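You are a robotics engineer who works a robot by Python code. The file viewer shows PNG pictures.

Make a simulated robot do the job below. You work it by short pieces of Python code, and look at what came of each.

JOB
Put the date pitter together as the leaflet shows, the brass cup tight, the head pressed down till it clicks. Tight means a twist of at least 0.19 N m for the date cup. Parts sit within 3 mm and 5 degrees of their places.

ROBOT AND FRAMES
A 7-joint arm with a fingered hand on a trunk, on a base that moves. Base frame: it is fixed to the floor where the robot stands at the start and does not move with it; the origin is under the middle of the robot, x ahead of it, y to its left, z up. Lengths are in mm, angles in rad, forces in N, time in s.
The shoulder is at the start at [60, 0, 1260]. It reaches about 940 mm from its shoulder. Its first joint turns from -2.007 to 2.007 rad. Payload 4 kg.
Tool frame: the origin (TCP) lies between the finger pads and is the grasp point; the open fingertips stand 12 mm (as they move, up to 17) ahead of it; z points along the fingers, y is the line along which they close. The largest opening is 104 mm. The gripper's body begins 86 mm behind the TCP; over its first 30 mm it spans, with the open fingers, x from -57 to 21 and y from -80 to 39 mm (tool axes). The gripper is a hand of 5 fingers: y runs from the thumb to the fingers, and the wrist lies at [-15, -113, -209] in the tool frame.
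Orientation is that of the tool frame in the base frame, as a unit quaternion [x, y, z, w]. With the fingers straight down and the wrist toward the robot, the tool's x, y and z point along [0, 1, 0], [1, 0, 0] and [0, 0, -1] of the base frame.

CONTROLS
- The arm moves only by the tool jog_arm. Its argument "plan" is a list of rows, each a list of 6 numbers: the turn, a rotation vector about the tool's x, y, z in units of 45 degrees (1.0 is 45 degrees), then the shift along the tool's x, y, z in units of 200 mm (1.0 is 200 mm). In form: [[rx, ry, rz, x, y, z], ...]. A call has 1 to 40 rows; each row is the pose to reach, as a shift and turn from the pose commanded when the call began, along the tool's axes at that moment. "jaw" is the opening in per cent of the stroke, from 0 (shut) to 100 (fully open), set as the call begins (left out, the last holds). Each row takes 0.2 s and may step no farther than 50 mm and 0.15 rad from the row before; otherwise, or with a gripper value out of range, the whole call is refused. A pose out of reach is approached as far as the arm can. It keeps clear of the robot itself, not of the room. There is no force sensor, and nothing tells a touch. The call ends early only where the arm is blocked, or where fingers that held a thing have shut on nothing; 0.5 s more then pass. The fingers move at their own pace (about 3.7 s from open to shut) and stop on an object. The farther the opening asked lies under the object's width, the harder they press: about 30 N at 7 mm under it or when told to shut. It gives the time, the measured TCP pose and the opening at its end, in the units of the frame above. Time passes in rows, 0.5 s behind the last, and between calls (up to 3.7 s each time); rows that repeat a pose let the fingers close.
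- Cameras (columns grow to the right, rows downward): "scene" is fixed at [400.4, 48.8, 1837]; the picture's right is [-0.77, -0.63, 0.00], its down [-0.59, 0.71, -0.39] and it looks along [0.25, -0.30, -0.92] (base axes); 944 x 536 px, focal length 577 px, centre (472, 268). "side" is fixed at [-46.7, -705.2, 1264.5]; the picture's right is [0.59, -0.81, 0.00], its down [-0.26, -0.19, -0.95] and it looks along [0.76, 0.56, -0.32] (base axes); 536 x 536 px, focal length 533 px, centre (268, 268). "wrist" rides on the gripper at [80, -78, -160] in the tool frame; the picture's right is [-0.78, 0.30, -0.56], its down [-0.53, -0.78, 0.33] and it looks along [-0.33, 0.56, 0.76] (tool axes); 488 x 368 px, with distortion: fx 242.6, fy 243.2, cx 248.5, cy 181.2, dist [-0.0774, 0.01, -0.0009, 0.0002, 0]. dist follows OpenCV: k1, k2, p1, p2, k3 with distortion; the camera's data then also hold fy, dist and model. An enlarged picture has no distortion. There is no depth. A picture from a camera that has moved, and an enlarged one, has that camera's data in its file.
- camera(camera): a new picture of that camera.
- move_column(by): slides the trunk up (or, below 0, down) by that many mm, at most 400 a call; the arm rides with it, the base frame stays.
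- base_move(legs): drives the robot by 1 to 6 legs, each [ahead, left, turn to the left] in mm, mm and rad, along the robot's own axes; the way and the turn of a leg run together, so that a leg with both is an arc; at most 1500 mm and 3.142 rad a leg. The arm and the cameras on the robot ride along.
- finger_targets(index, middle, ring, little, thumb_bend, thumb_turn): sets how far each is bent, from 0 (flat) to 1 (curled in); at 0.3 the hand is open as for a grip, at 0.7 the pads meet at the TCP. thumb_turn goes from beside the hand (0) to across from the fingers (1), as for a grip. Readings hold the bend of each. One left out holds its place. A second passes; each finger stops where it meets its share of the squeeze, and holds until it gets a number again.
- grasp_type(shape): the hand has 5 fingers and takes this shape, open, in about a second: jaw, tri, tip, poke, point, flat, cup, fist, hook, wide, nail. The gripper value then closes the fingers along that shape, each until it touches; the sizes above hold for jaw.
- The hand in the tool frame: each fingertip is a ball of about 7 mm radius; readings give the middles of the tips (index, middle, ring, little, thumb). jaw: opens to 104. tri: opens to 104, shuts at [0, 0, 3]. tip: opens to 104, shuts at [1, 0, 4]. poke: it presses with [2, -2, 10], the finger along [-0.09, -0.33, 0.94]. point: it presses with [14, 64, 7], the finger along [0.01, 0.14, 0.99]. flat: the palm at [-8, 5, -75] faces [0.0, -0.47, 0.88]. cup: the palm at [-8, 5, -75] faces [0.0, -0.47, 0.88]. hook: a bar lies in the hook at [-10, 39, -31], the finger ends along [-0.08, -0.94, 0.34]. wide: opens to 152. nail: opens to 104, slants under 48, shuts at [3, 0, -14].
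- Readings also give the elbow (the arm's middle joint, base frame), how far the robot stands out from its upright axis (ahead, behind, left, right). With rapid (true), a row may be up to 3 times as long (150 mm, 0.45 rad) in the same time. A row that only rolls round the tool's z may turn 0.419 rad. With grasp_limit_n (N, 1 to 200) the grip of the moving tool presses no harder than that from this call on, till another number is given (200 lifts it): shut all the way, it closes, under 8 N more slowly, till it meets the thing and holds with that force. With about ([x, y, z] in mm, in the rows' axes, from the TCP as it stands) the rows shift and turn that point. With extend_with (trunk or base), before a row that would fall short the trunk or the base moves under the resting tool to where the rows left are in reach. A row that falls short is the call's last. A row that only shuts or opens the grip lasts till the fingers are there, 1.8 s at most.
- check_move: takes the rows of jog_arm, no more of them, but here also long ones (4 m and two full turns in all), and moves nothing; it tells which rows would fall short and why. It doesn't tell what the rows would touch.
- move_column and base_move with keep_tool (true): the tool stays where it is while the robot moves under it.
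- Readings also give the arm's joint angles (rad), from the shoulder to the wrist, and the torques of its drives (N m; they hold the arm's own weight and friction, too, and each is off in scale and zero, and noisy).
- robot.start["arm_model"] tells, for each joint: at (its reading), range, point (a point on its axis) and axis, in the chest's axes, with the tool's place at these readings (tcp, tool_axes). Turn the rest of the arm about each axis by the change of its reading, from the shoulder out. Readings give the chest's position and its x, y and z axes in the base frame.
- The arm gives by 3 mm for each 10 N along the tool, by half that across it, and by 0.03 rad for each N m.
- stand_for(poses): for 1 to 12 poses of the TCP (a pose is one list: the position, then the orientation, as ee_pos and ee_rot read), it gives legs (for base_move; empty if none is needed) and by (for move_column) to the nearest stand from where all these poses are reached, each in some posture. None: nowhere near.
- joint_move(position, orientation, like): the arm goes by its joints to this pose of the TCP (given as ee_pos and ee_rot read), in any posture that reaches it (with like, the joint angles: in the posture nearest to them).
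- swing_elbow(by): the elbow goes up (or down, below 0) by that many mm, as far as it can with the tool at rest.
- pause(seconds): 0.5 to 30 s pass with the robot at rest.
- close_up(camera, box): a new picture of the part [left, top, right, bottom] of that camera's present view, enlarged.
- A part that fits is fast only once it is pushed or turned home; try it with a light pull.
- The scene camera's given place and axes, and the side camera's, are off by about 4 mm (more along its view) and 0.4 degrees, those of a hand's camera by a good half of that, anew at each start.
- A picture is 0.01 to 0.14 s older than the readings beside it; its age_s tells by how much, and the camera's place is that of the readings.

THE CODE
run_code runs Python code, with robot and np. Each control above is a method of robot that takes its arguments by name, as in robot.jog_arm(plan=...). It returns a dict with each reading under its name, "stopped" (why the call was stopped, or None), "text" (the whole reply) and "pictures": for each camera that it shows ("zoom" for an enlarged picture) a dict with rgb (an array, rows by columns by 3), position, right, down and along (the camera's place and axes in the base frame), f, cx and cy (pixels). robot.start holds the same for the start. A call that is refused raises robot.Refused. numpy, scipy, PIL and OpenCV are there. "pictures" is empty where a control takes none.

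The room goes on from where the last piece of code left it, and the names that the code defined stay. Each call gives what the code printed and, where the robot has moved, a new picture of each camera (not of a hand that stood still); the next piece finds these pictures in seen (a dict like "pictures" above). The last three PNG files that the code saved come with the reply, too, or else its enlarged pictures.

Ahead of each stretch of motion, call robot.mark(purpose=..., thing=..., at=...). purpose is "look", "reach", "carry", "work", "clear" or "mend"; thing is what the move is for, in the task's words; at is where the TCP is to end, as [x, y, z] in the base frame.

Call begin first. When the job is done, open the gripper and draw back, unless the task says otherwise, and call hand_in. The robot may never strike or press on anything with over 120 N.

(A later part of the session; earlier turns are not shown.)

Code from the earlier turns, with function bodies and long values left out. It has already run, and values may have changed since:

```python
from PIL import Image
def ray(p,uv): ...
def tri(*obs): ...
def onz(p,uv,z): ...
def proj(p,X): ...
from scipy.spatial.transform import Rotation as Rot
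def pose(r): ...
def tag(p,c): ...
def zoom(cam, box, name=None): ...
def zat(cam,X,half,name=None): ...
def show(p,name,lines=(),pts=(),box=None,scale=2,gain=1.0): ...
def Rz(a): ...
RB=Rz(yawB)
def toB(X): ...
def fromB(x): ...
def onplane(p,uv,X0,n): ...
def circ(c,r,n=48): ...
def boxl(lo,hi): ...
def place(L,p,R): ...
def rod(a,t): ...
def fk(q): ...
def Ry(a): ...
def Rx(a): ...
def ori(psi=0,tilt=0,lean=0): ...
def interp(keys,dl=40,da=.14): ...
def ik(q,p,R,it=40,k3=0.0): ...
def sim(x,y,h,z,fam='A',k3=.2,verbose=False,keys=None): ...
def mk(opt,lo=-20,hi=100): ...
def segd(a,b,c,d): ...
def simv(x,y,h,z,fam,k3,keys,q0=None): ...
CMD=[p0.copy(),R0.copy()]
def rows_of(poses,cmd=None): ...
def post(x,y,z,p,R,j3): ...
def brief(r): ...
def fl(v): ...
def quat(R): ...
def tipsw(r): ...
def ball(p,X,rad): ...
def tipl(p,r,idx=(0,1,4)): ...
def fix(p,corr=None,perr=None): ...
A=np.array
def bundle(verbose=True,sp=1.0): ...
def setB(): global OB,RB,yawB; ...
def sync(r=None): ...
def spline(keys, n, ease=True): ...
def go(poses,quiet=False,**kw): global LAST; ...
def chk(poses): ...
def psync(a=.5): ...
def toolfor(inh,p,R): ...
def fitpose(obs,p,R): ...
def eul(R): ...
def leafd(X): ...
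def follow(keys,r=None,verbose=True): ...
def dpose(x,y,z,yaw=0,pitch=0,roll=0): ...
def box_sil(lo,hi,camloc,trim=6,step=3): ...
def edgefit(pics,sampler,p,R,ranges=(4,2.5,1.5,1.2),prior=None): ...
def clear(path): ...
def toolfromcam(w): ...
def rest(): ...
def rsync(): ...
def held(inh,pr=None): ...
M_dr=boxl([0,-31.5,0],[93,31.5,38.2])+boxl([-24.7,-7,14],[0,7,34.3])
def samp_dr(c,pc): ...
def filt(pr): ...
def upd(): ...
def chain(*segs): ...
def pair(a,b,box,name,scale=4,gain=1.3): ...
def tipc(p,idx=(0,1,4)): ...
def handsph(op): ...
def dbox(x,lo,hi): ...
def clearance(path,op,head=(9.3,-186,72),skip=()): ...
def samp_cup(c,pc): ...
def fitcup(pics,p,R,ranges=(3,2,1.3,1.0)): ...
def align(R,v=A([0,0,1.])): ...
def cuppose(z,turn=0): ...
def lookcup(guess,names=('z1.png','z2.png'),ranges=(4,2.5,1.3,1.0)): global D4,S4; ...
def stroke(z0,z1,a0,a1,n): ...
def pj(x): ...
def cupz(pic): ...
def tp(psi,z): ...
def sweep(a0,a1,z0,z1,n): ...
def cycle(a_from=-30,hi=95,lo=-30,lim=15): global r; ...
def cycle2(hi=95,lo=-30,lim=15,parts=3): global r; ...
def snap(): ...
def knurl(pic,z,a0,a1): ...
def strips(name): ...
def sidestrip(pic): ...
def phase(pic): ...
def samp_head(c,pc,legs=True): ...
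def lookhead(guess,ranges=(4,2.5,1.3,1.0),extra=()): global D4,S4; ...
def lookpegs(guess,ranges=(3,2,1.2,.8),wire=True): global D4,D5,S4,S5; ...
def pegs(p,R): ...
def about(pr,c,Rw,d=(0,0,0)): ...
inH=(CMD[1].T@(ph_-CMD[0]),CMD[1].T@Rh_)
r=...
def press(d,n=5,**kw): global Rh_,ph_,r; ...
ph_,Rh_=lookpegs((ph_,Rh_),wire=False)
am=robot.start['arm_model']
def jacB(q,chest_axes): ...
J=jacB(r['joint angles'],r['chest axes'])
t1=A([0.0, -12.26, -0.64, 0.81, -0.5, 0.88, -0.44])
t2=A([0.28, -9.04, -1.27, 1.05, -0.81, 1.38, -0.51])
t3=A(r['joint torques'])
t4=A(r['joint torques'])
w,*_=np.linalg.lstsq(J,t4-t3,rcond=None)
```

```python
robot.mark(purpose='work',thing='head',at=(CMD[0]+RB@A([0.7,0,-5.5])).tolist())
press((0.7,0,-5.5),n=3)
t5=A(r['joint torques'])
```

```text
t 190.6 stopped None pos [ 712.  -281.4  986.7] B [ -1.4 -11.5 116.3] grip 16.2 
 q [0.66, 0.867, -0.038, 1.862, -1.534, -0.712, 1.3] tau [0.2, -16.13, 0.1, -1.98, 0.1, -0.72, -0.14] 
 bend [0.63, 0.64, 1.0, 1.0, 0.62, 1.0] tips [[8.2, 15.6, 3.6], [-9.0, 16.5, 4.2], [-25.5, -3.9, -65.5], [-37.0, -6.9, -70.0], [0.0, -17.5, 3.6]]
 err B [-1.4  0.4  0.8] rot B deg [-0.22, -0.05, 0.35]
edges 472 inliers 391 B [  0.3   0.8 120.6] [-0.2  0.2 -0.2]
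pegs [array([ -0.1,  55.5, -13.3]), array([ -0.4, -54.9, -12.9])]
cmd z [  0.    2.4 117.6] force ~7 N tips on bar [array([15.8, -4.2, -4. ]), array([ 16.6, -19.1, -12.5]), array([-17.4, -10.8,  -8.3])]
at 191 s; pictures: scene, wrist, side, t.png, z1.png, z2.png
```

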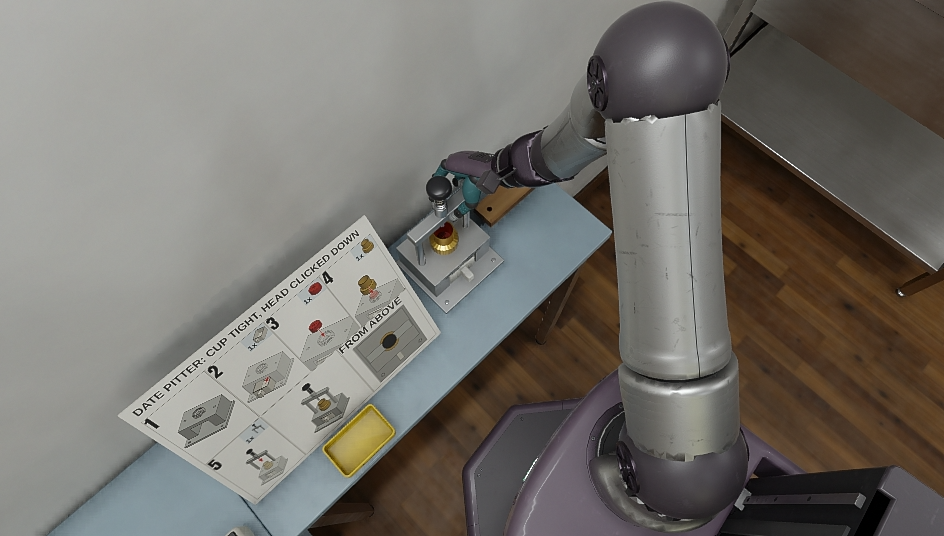

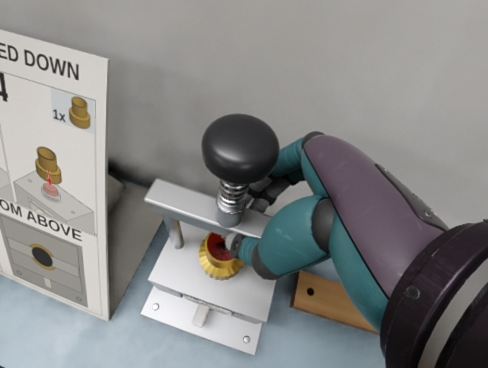

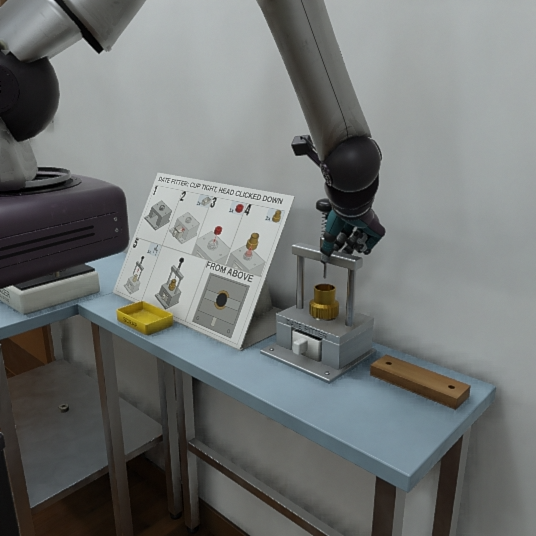

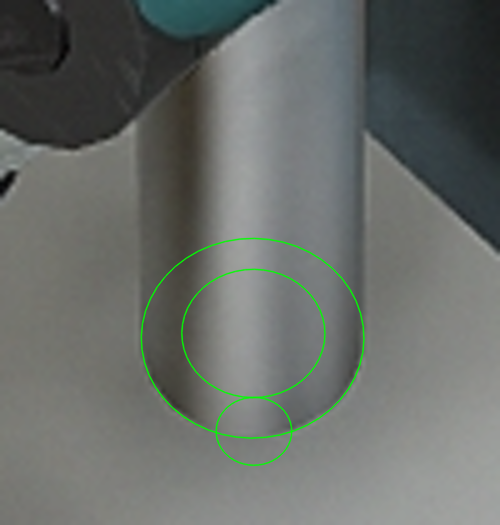

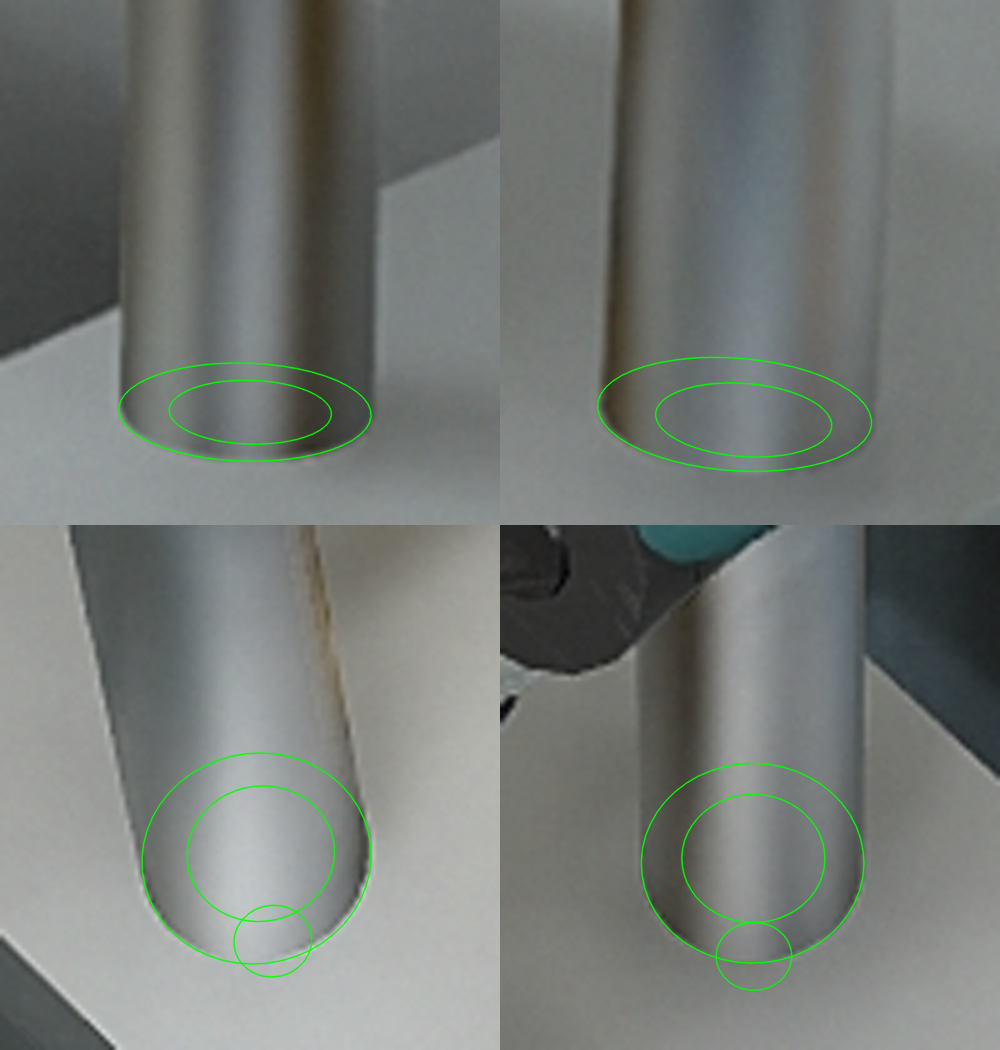

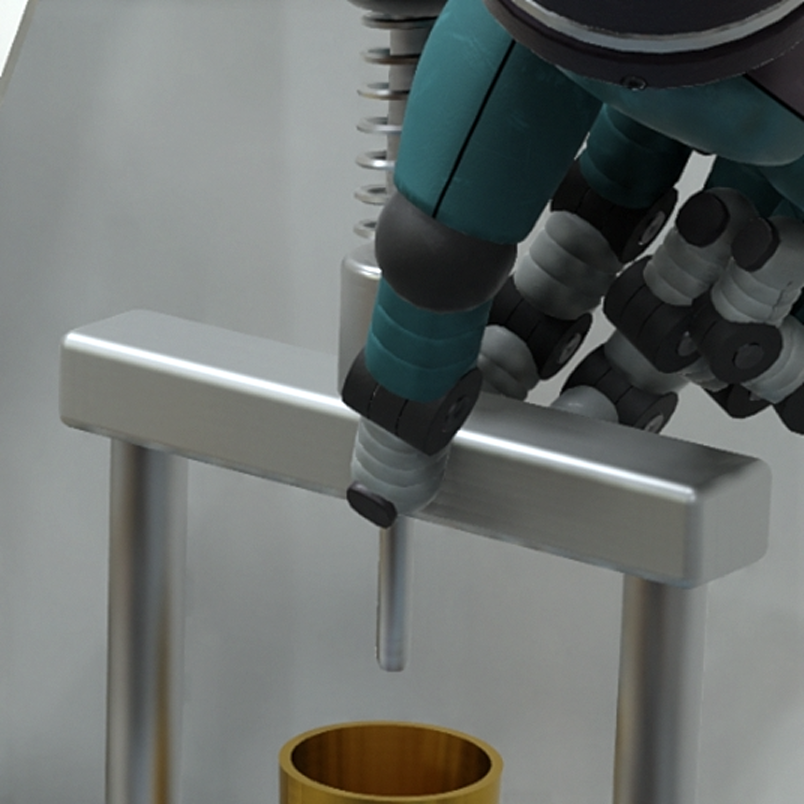

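```python
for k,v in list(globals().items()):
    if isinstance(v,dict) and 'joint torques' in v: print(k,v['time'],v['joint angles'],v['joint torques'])
ts=[]
for i in range(6):
    c=robot.camera(camera='wrist'); 
    if 'joint torques' in c: ts.append(c['joint torques'])
print(ts)
for n,t in dict(t1=t1,t2=t2,t3=t3,t4=t4).items():
    w,*_=np.linalg.lstsq(J,t-t5,rcond=None);w3,*_=np.linalg.lstsq(J[:,:3],t-t5,rcond=None);print(n,np.round(w,2).tolist(),np.round(w3,2).tolist())
print(inH, eul(held(inH,CMD)[1]))
```

```text
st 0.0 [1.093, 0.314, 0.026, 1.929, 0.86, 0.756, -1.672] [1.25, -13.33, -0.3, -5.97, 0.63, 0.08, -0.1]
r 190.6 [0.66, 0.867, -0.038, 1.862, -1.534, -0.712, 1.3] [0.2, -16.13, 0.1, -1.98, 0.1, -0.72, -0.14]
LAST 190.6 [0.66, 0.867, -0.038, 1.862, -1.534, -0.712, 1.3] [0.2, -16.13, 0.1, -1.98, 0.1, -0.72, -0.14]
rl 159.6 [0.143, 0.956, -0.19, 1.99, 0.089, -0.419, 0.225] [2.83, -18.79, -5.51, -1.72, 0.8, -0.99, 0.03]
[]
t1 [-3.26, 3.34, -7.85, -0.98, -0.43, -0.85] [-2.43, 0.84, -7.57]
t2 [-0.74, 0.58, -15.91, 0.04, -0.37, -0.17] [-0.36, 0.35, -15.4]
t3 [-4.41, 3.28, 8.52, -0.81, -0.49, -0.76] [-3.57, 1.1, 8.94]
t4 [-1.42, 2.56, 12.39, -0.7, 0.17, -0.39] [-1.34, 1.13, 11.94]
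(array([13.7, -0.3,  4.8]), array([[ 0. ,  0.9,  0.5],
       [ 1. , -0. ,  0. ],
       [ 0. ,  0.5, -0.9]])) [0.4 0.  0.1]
at 191 s; pictures: none, as the robot has not moved
```

```python
R0_=CMD[1];p0_=CMD[0]
keys=[(p0_+RB@A([0,-14,20]),R0_),(p0_+RB@A([-3,-38,38]),R0_),(p0_+RB@A([-40,-75,55]),R0_),(fromB([-150,-110,190]),R0_)]
path=chain(5,(keys,14))
print(len(path),clearance(path[:1],50,(0,0,120.5)),clearance(path[7:],50,(0,0,120.5)),clearance(path[9:],50,(0,0,120.5)))
for p in path[5:]: print(toB(p[0]),clearance([p],50,(0,0,120.5)))
chk(path)
```

```text
19 {'leaf': 110, 'wall': 41, 'base': 100, 'bar': 3, 'knob': 9, 'stem': 14} {'leaf': 131, 'wall': 42, 'base': 129, 'bar': 18, 'knob': 28, 'stem': 23} {'leaf': 160, 'wall': 53, 'base': 146, 'bar': 27, 'knob': 42, 'stem': 42}
[  0.2 -15.1 121.2] {'leaf': 112, 'wall': 41, 'base': 106, 'bar': 9, 'knob': 12, 'stem': 14}
[  0.1 -22.3 131.4] {'leaf': 118, 'wall': 41, 'base': 116, 'bar': 13, 'knob': 17, 'stem': 16}
[ -0.6 -35.9 144.2] {'leaf': 131, 'wall': 42, 'base': 129, 'bar': 18, 'knob': 28, 'stem': 23}
[ -3.3 -50.9 154.1] {'leaf': 145, 'wall': 45, 'base': 139, 'bar': 24, 'knob': 36, 'stem': 32}
[-12.  -65.6 161. ] {'leaf': 160, 'wall': 53, 'base': 146, 'bar': 27, 'knob': 42, 'stem': 42}
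[-26.3 -79.3 166.6] {'leaf': 175, 'wall': 68, 'base': 152, 'bar': 35, 'knob': 49, 'stem': 52}
[-41.8 -87.6 171.1] {'leaf': 185, 'wall': 83, 'base': 158, 'bar': 43, 'knob': 55, 'stem': 60}
[-57.4 -92.4 175.2] {'leaf': 193, 'wall': 99, 'base': 163, 'bar': 50, 'knob': 61, 'stem': 68}
[-73.9 -96.8 179.1] {'leaf': 202, 'wall': 115, 'base': 167, 'bar': 61, 'knob': 69, 'stem': 78}
[ -91.4 -100.8  182.6] {'leaf': 211, 'wall': 133, 'base': 172, 'bar': 74, 'knob': 80, 'stem': 90}
[-109.9 -104.3  185.7] {'leaf': 222, 'wall': 151, 'base': 177, 'bar': 89, 'knob': 92, 'stem': 103}
[-129.4 -107.4  188.2] {'leaf': 233, 'wall': 171, 'base': 184, 'bar': 105, 'knob': 106, 'stem': 117}
[-143.  -109.2  189.5] {'leaf': 241, 'wall': 184, 'base': 189, 'bar': 117, 'knob': 117, 'stem': 128}
[-150. -110.  190.] {'leaf': 245, 'wall': 191, 'base': 192, 'bar': 122, 'knob': 122, 'stem': 133}
every row is in reach
at 191 s; pictures: scene, wrist, side
```

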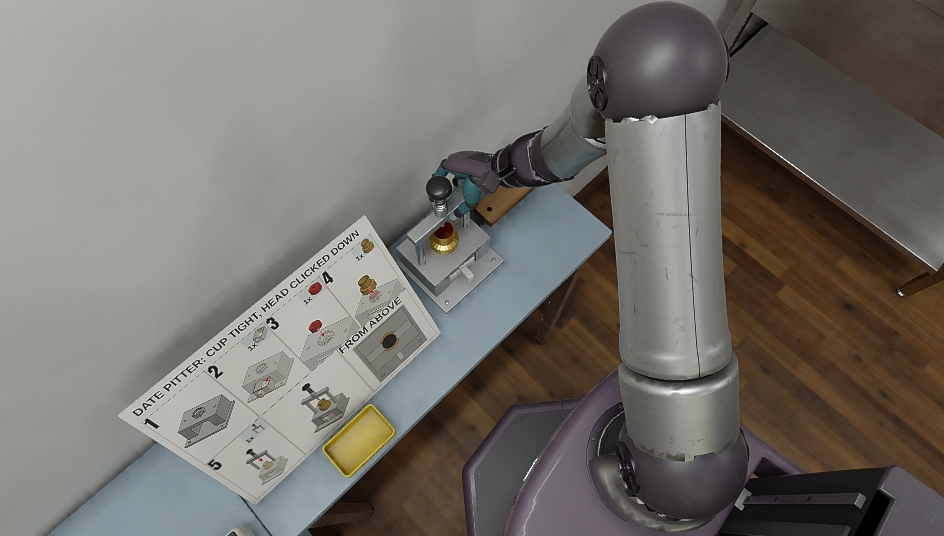

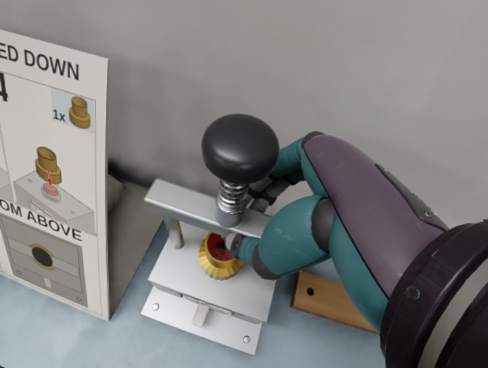

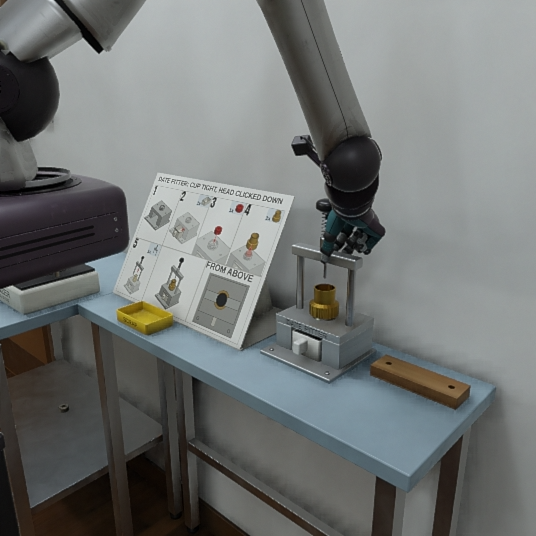

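```python
path=chain(4,(keys,14))
robot.mark(purpose='clear',thing='head',at=path[-1][0].tolist())
r=go(path,jaw=55)
ph_,Rh_=lookpegs((ph_,Rh_),wire=False)
print('cup',phase(zat('side',fromB([0,0,30]),40)))
a=zat('side',fromB([-20,0,55]),115);show(a,'f1.png',scale=1.7,gain=1.2)
b=zat('scene',fromB([-20,0,30]),80);show(b,'f2.png',scale=1.5,gain=1.1)
c=zat('side',fromB([-50,0,-40]),45);show(c,'f3.png',place(M_dr,*dpose(-50.3,0,-62)),scale=1.5,gain=1.3)
```

```text
t 195.6 stopped None pos [ 551.5 -360.9 1060. ] B [-152.3 -108.   189.6] grip 56.7 
 q [0.939, 0.634, -0.243, 2.018, -1.897, -1.014, 1.312] tau [1.26, -15.34, -1.31, -3.17, 0.44, -0.87, -0.13] 
 bend [0.48, 0.48, 0.95, 0.96, 0.49, 1.0] tips [[8.1, 35.9, 3.9], [-9.1, 35.5, 4.2], [-25.5, -7.2, -56.1], [-36.9, -8.0, -62.1], [0.7, -37.2, 3.2]]
 err B [-2.3  2.  -0.4] rot B deg [-0.14, 0.07, 0.22]
edges 559 inliers 501 B [  0.1   0.8 120.6] [-0.2  0.1 -0.2]
pegs [array([ -0. ,  55.5, -13.3]), array([ -0.3, -54.9, -12.9])]
cup (np.float64(3.8), np.float64(0.16), np.float64(5.5))
at 196 s; pictures: scene, wrist, side, f1.png, f2.png, f3.png
```

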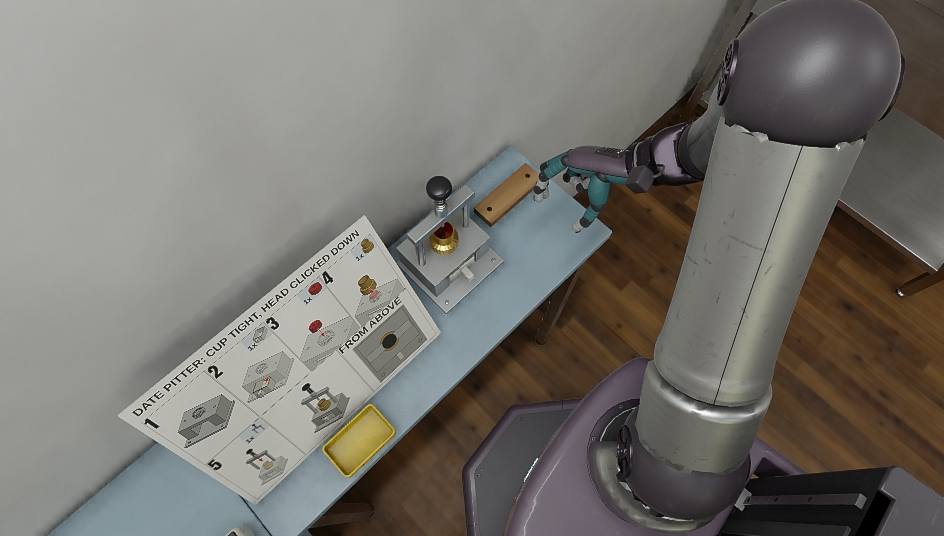

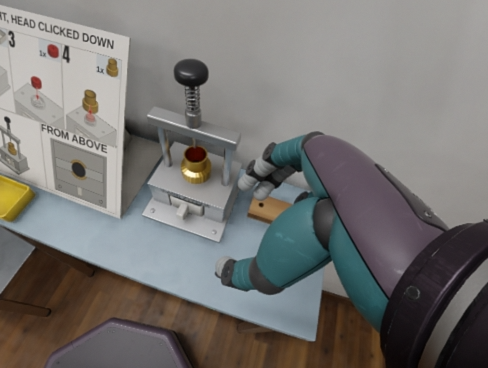

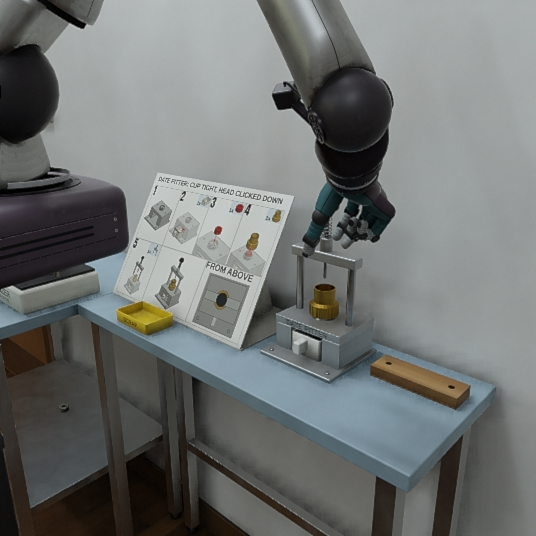

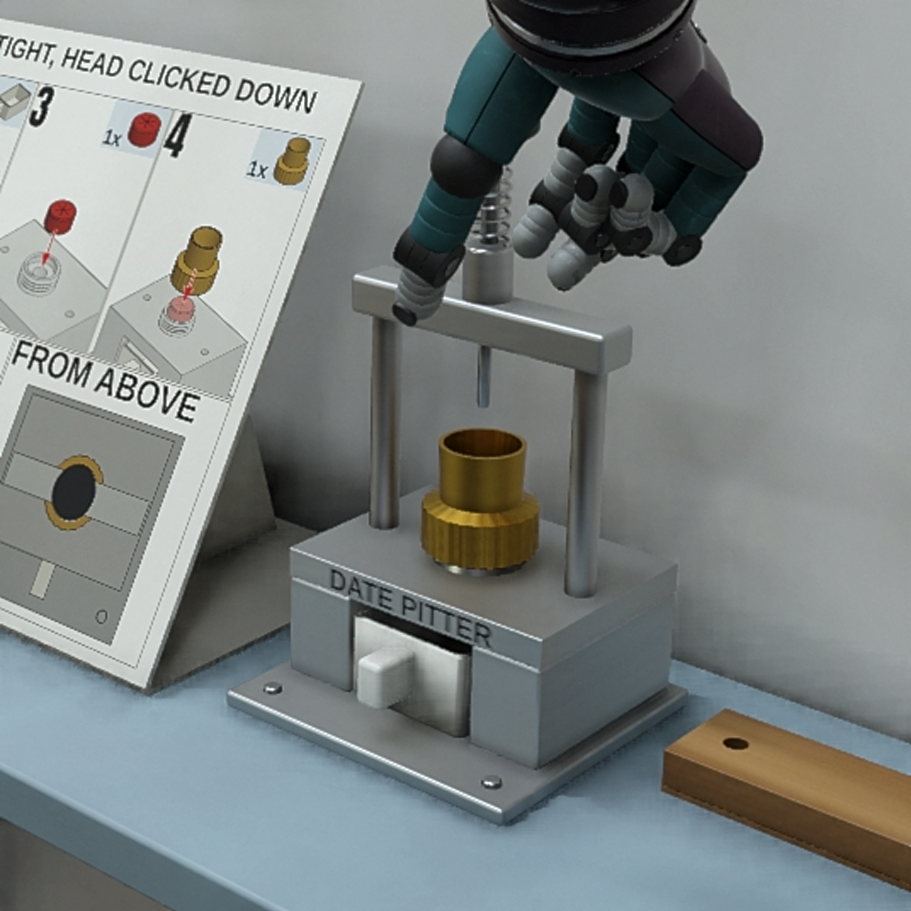

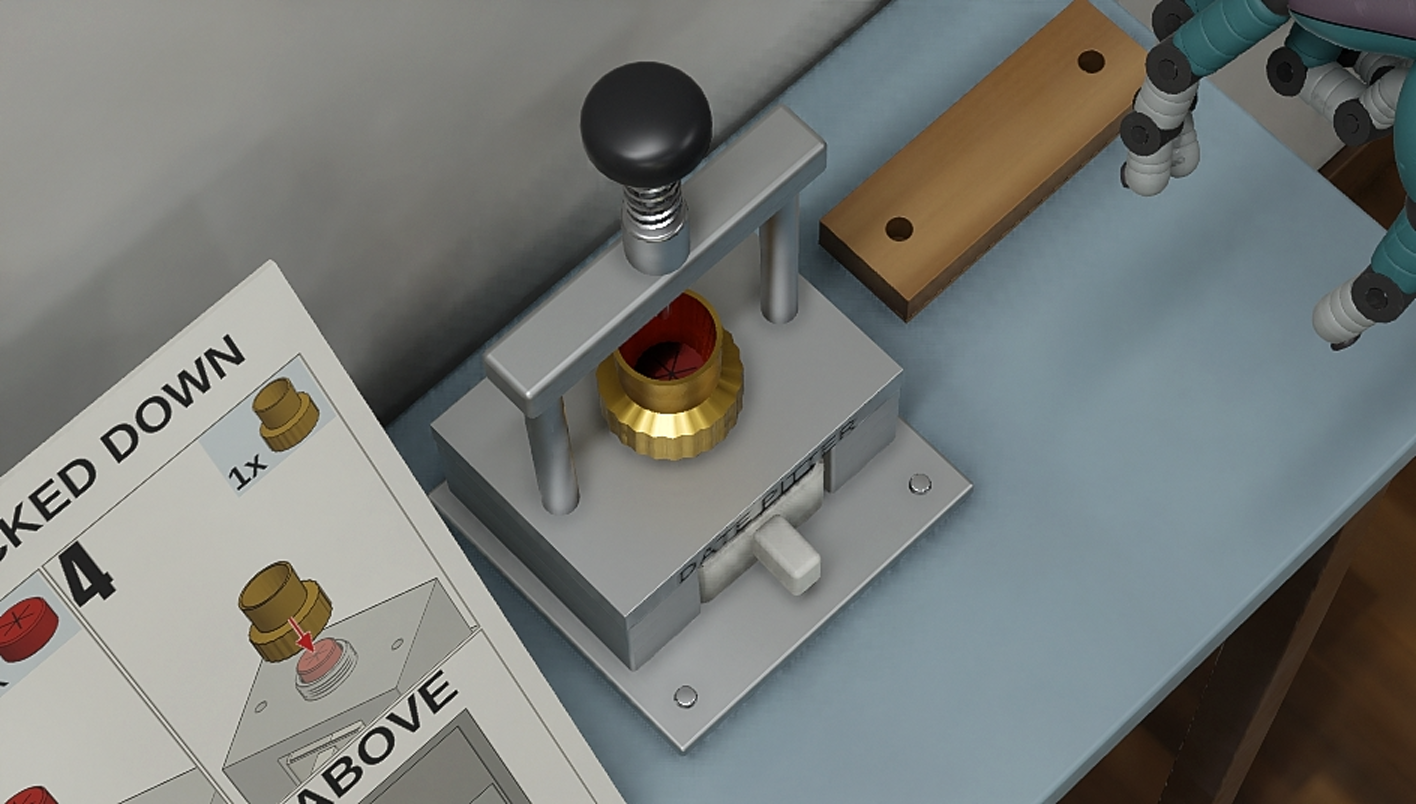

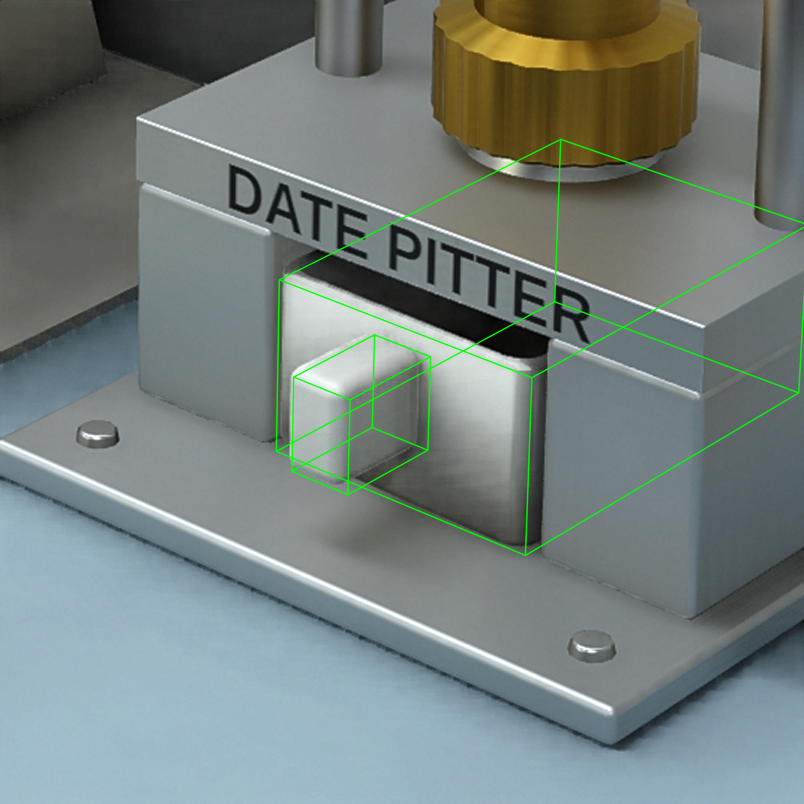

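```python
s0=robot.start['pictures']['scene']['rgb'];s1=robot.camera(camera='scene')['pictures']['scene']['rgb']
im=np.vstack([np.asarray(s0)[120:536,80:640],np.asarray(s1)[120:536,80:640]]).astype(np.uint8)
Image.fromarray(im).resize((1120,1664),Image.LANCZOS).save('g1.png')
show(zoom('scene',[230,290,450,500]),'g2.png',scale=1.6)
show(zoom('wrist',[130,45,260,245]),'g3.png',scale=2)
```

```text
at 196 s; pictures: g1.png, g2.png, g3.png
```

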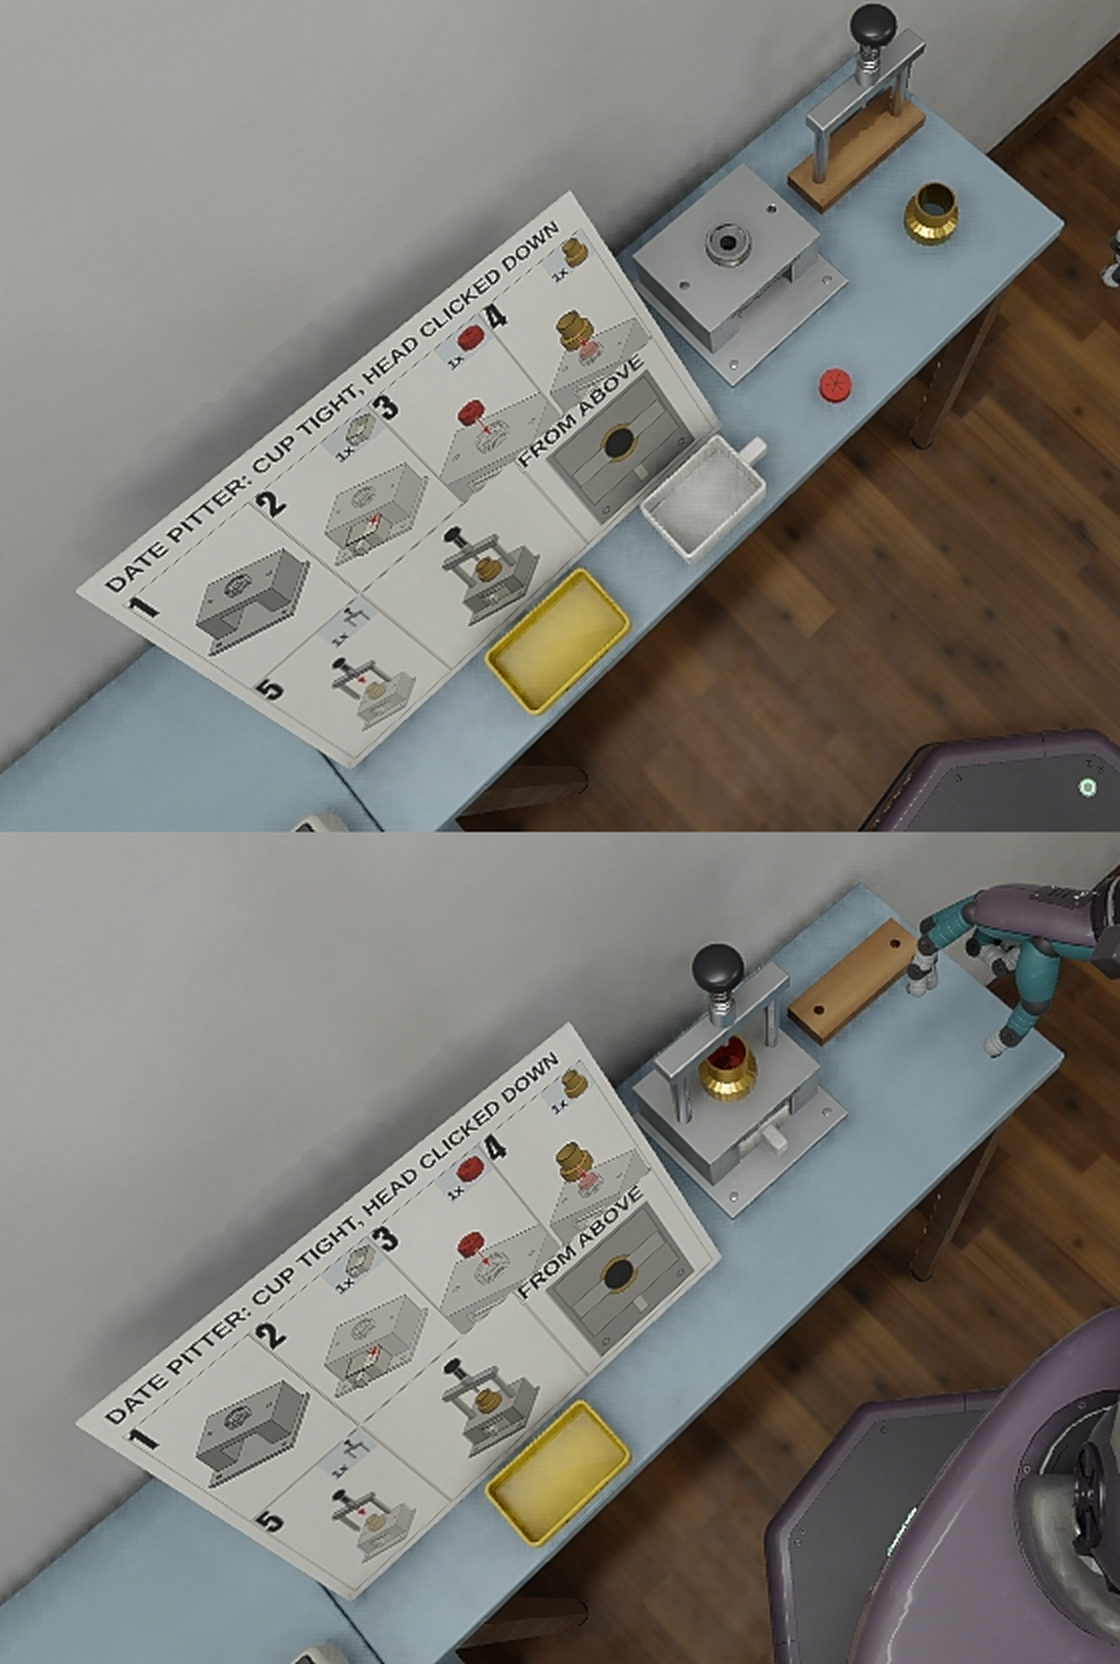

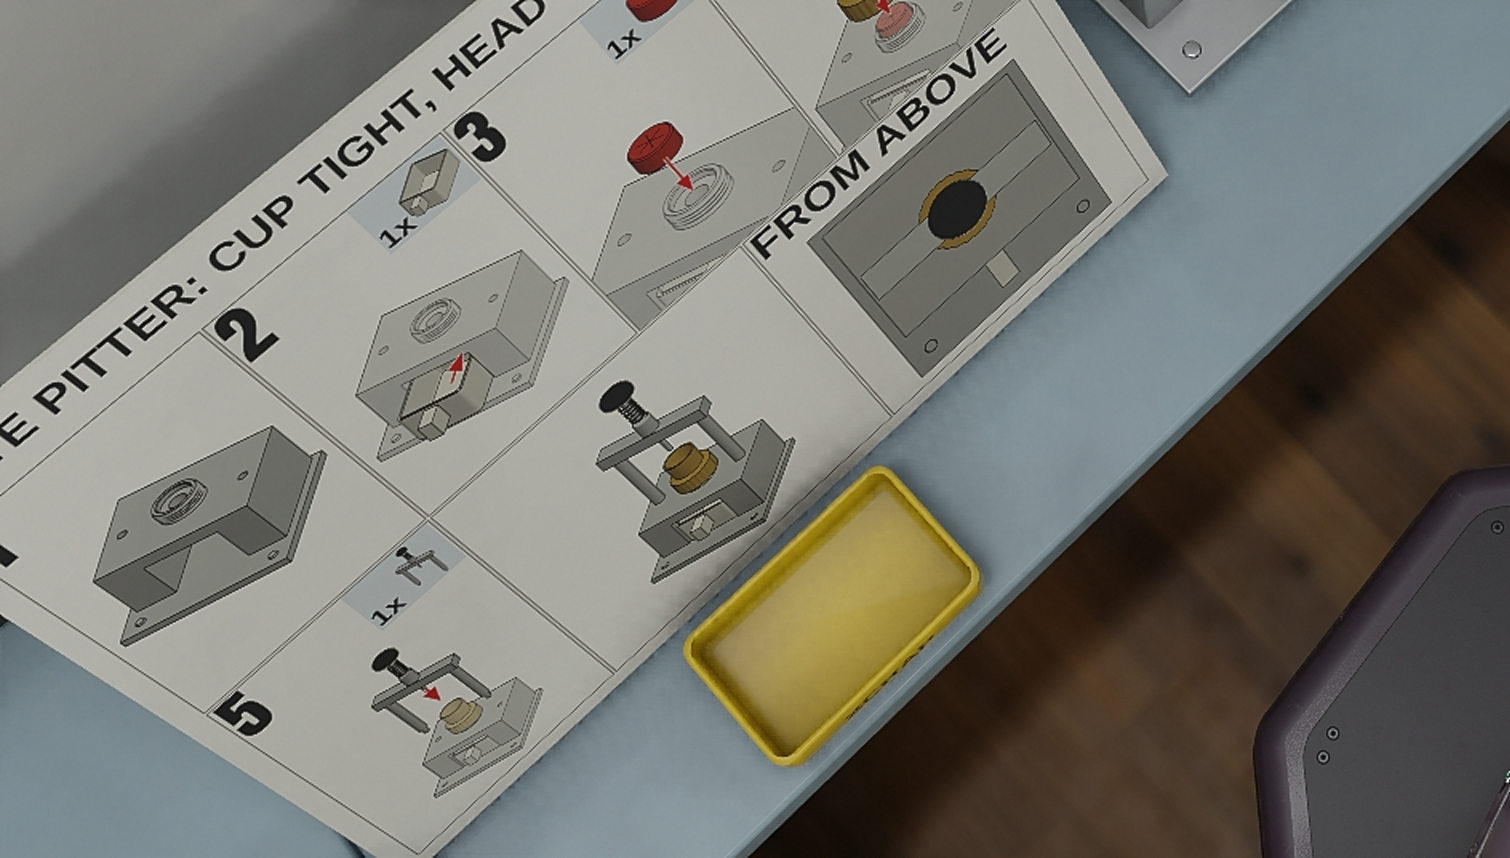

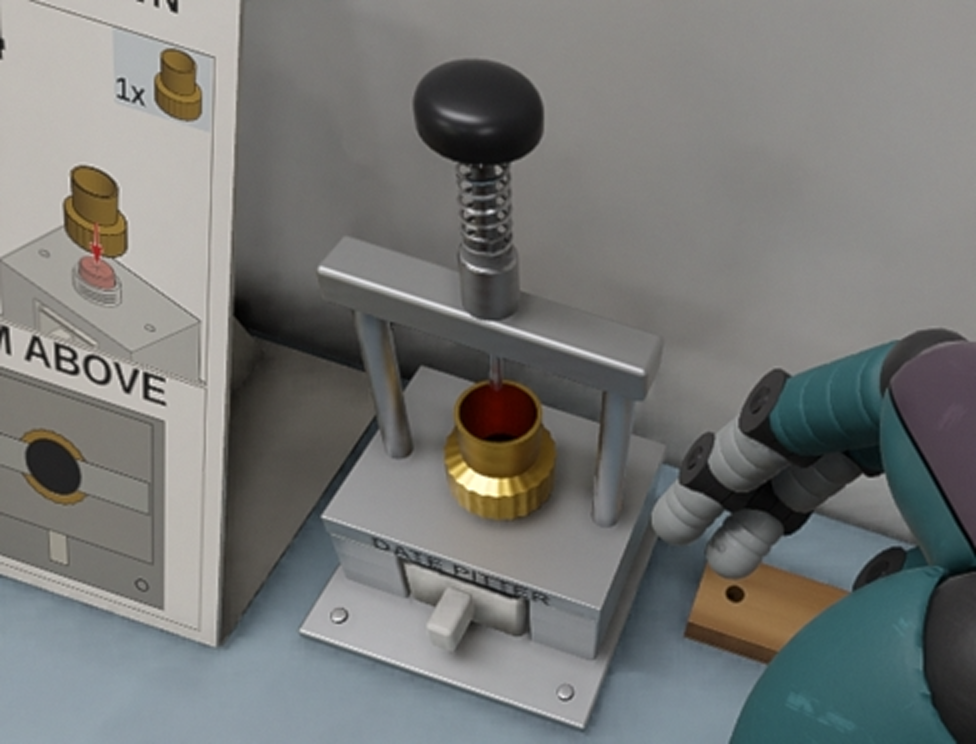

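Request:
hand_in()

```text
Handed in.
```

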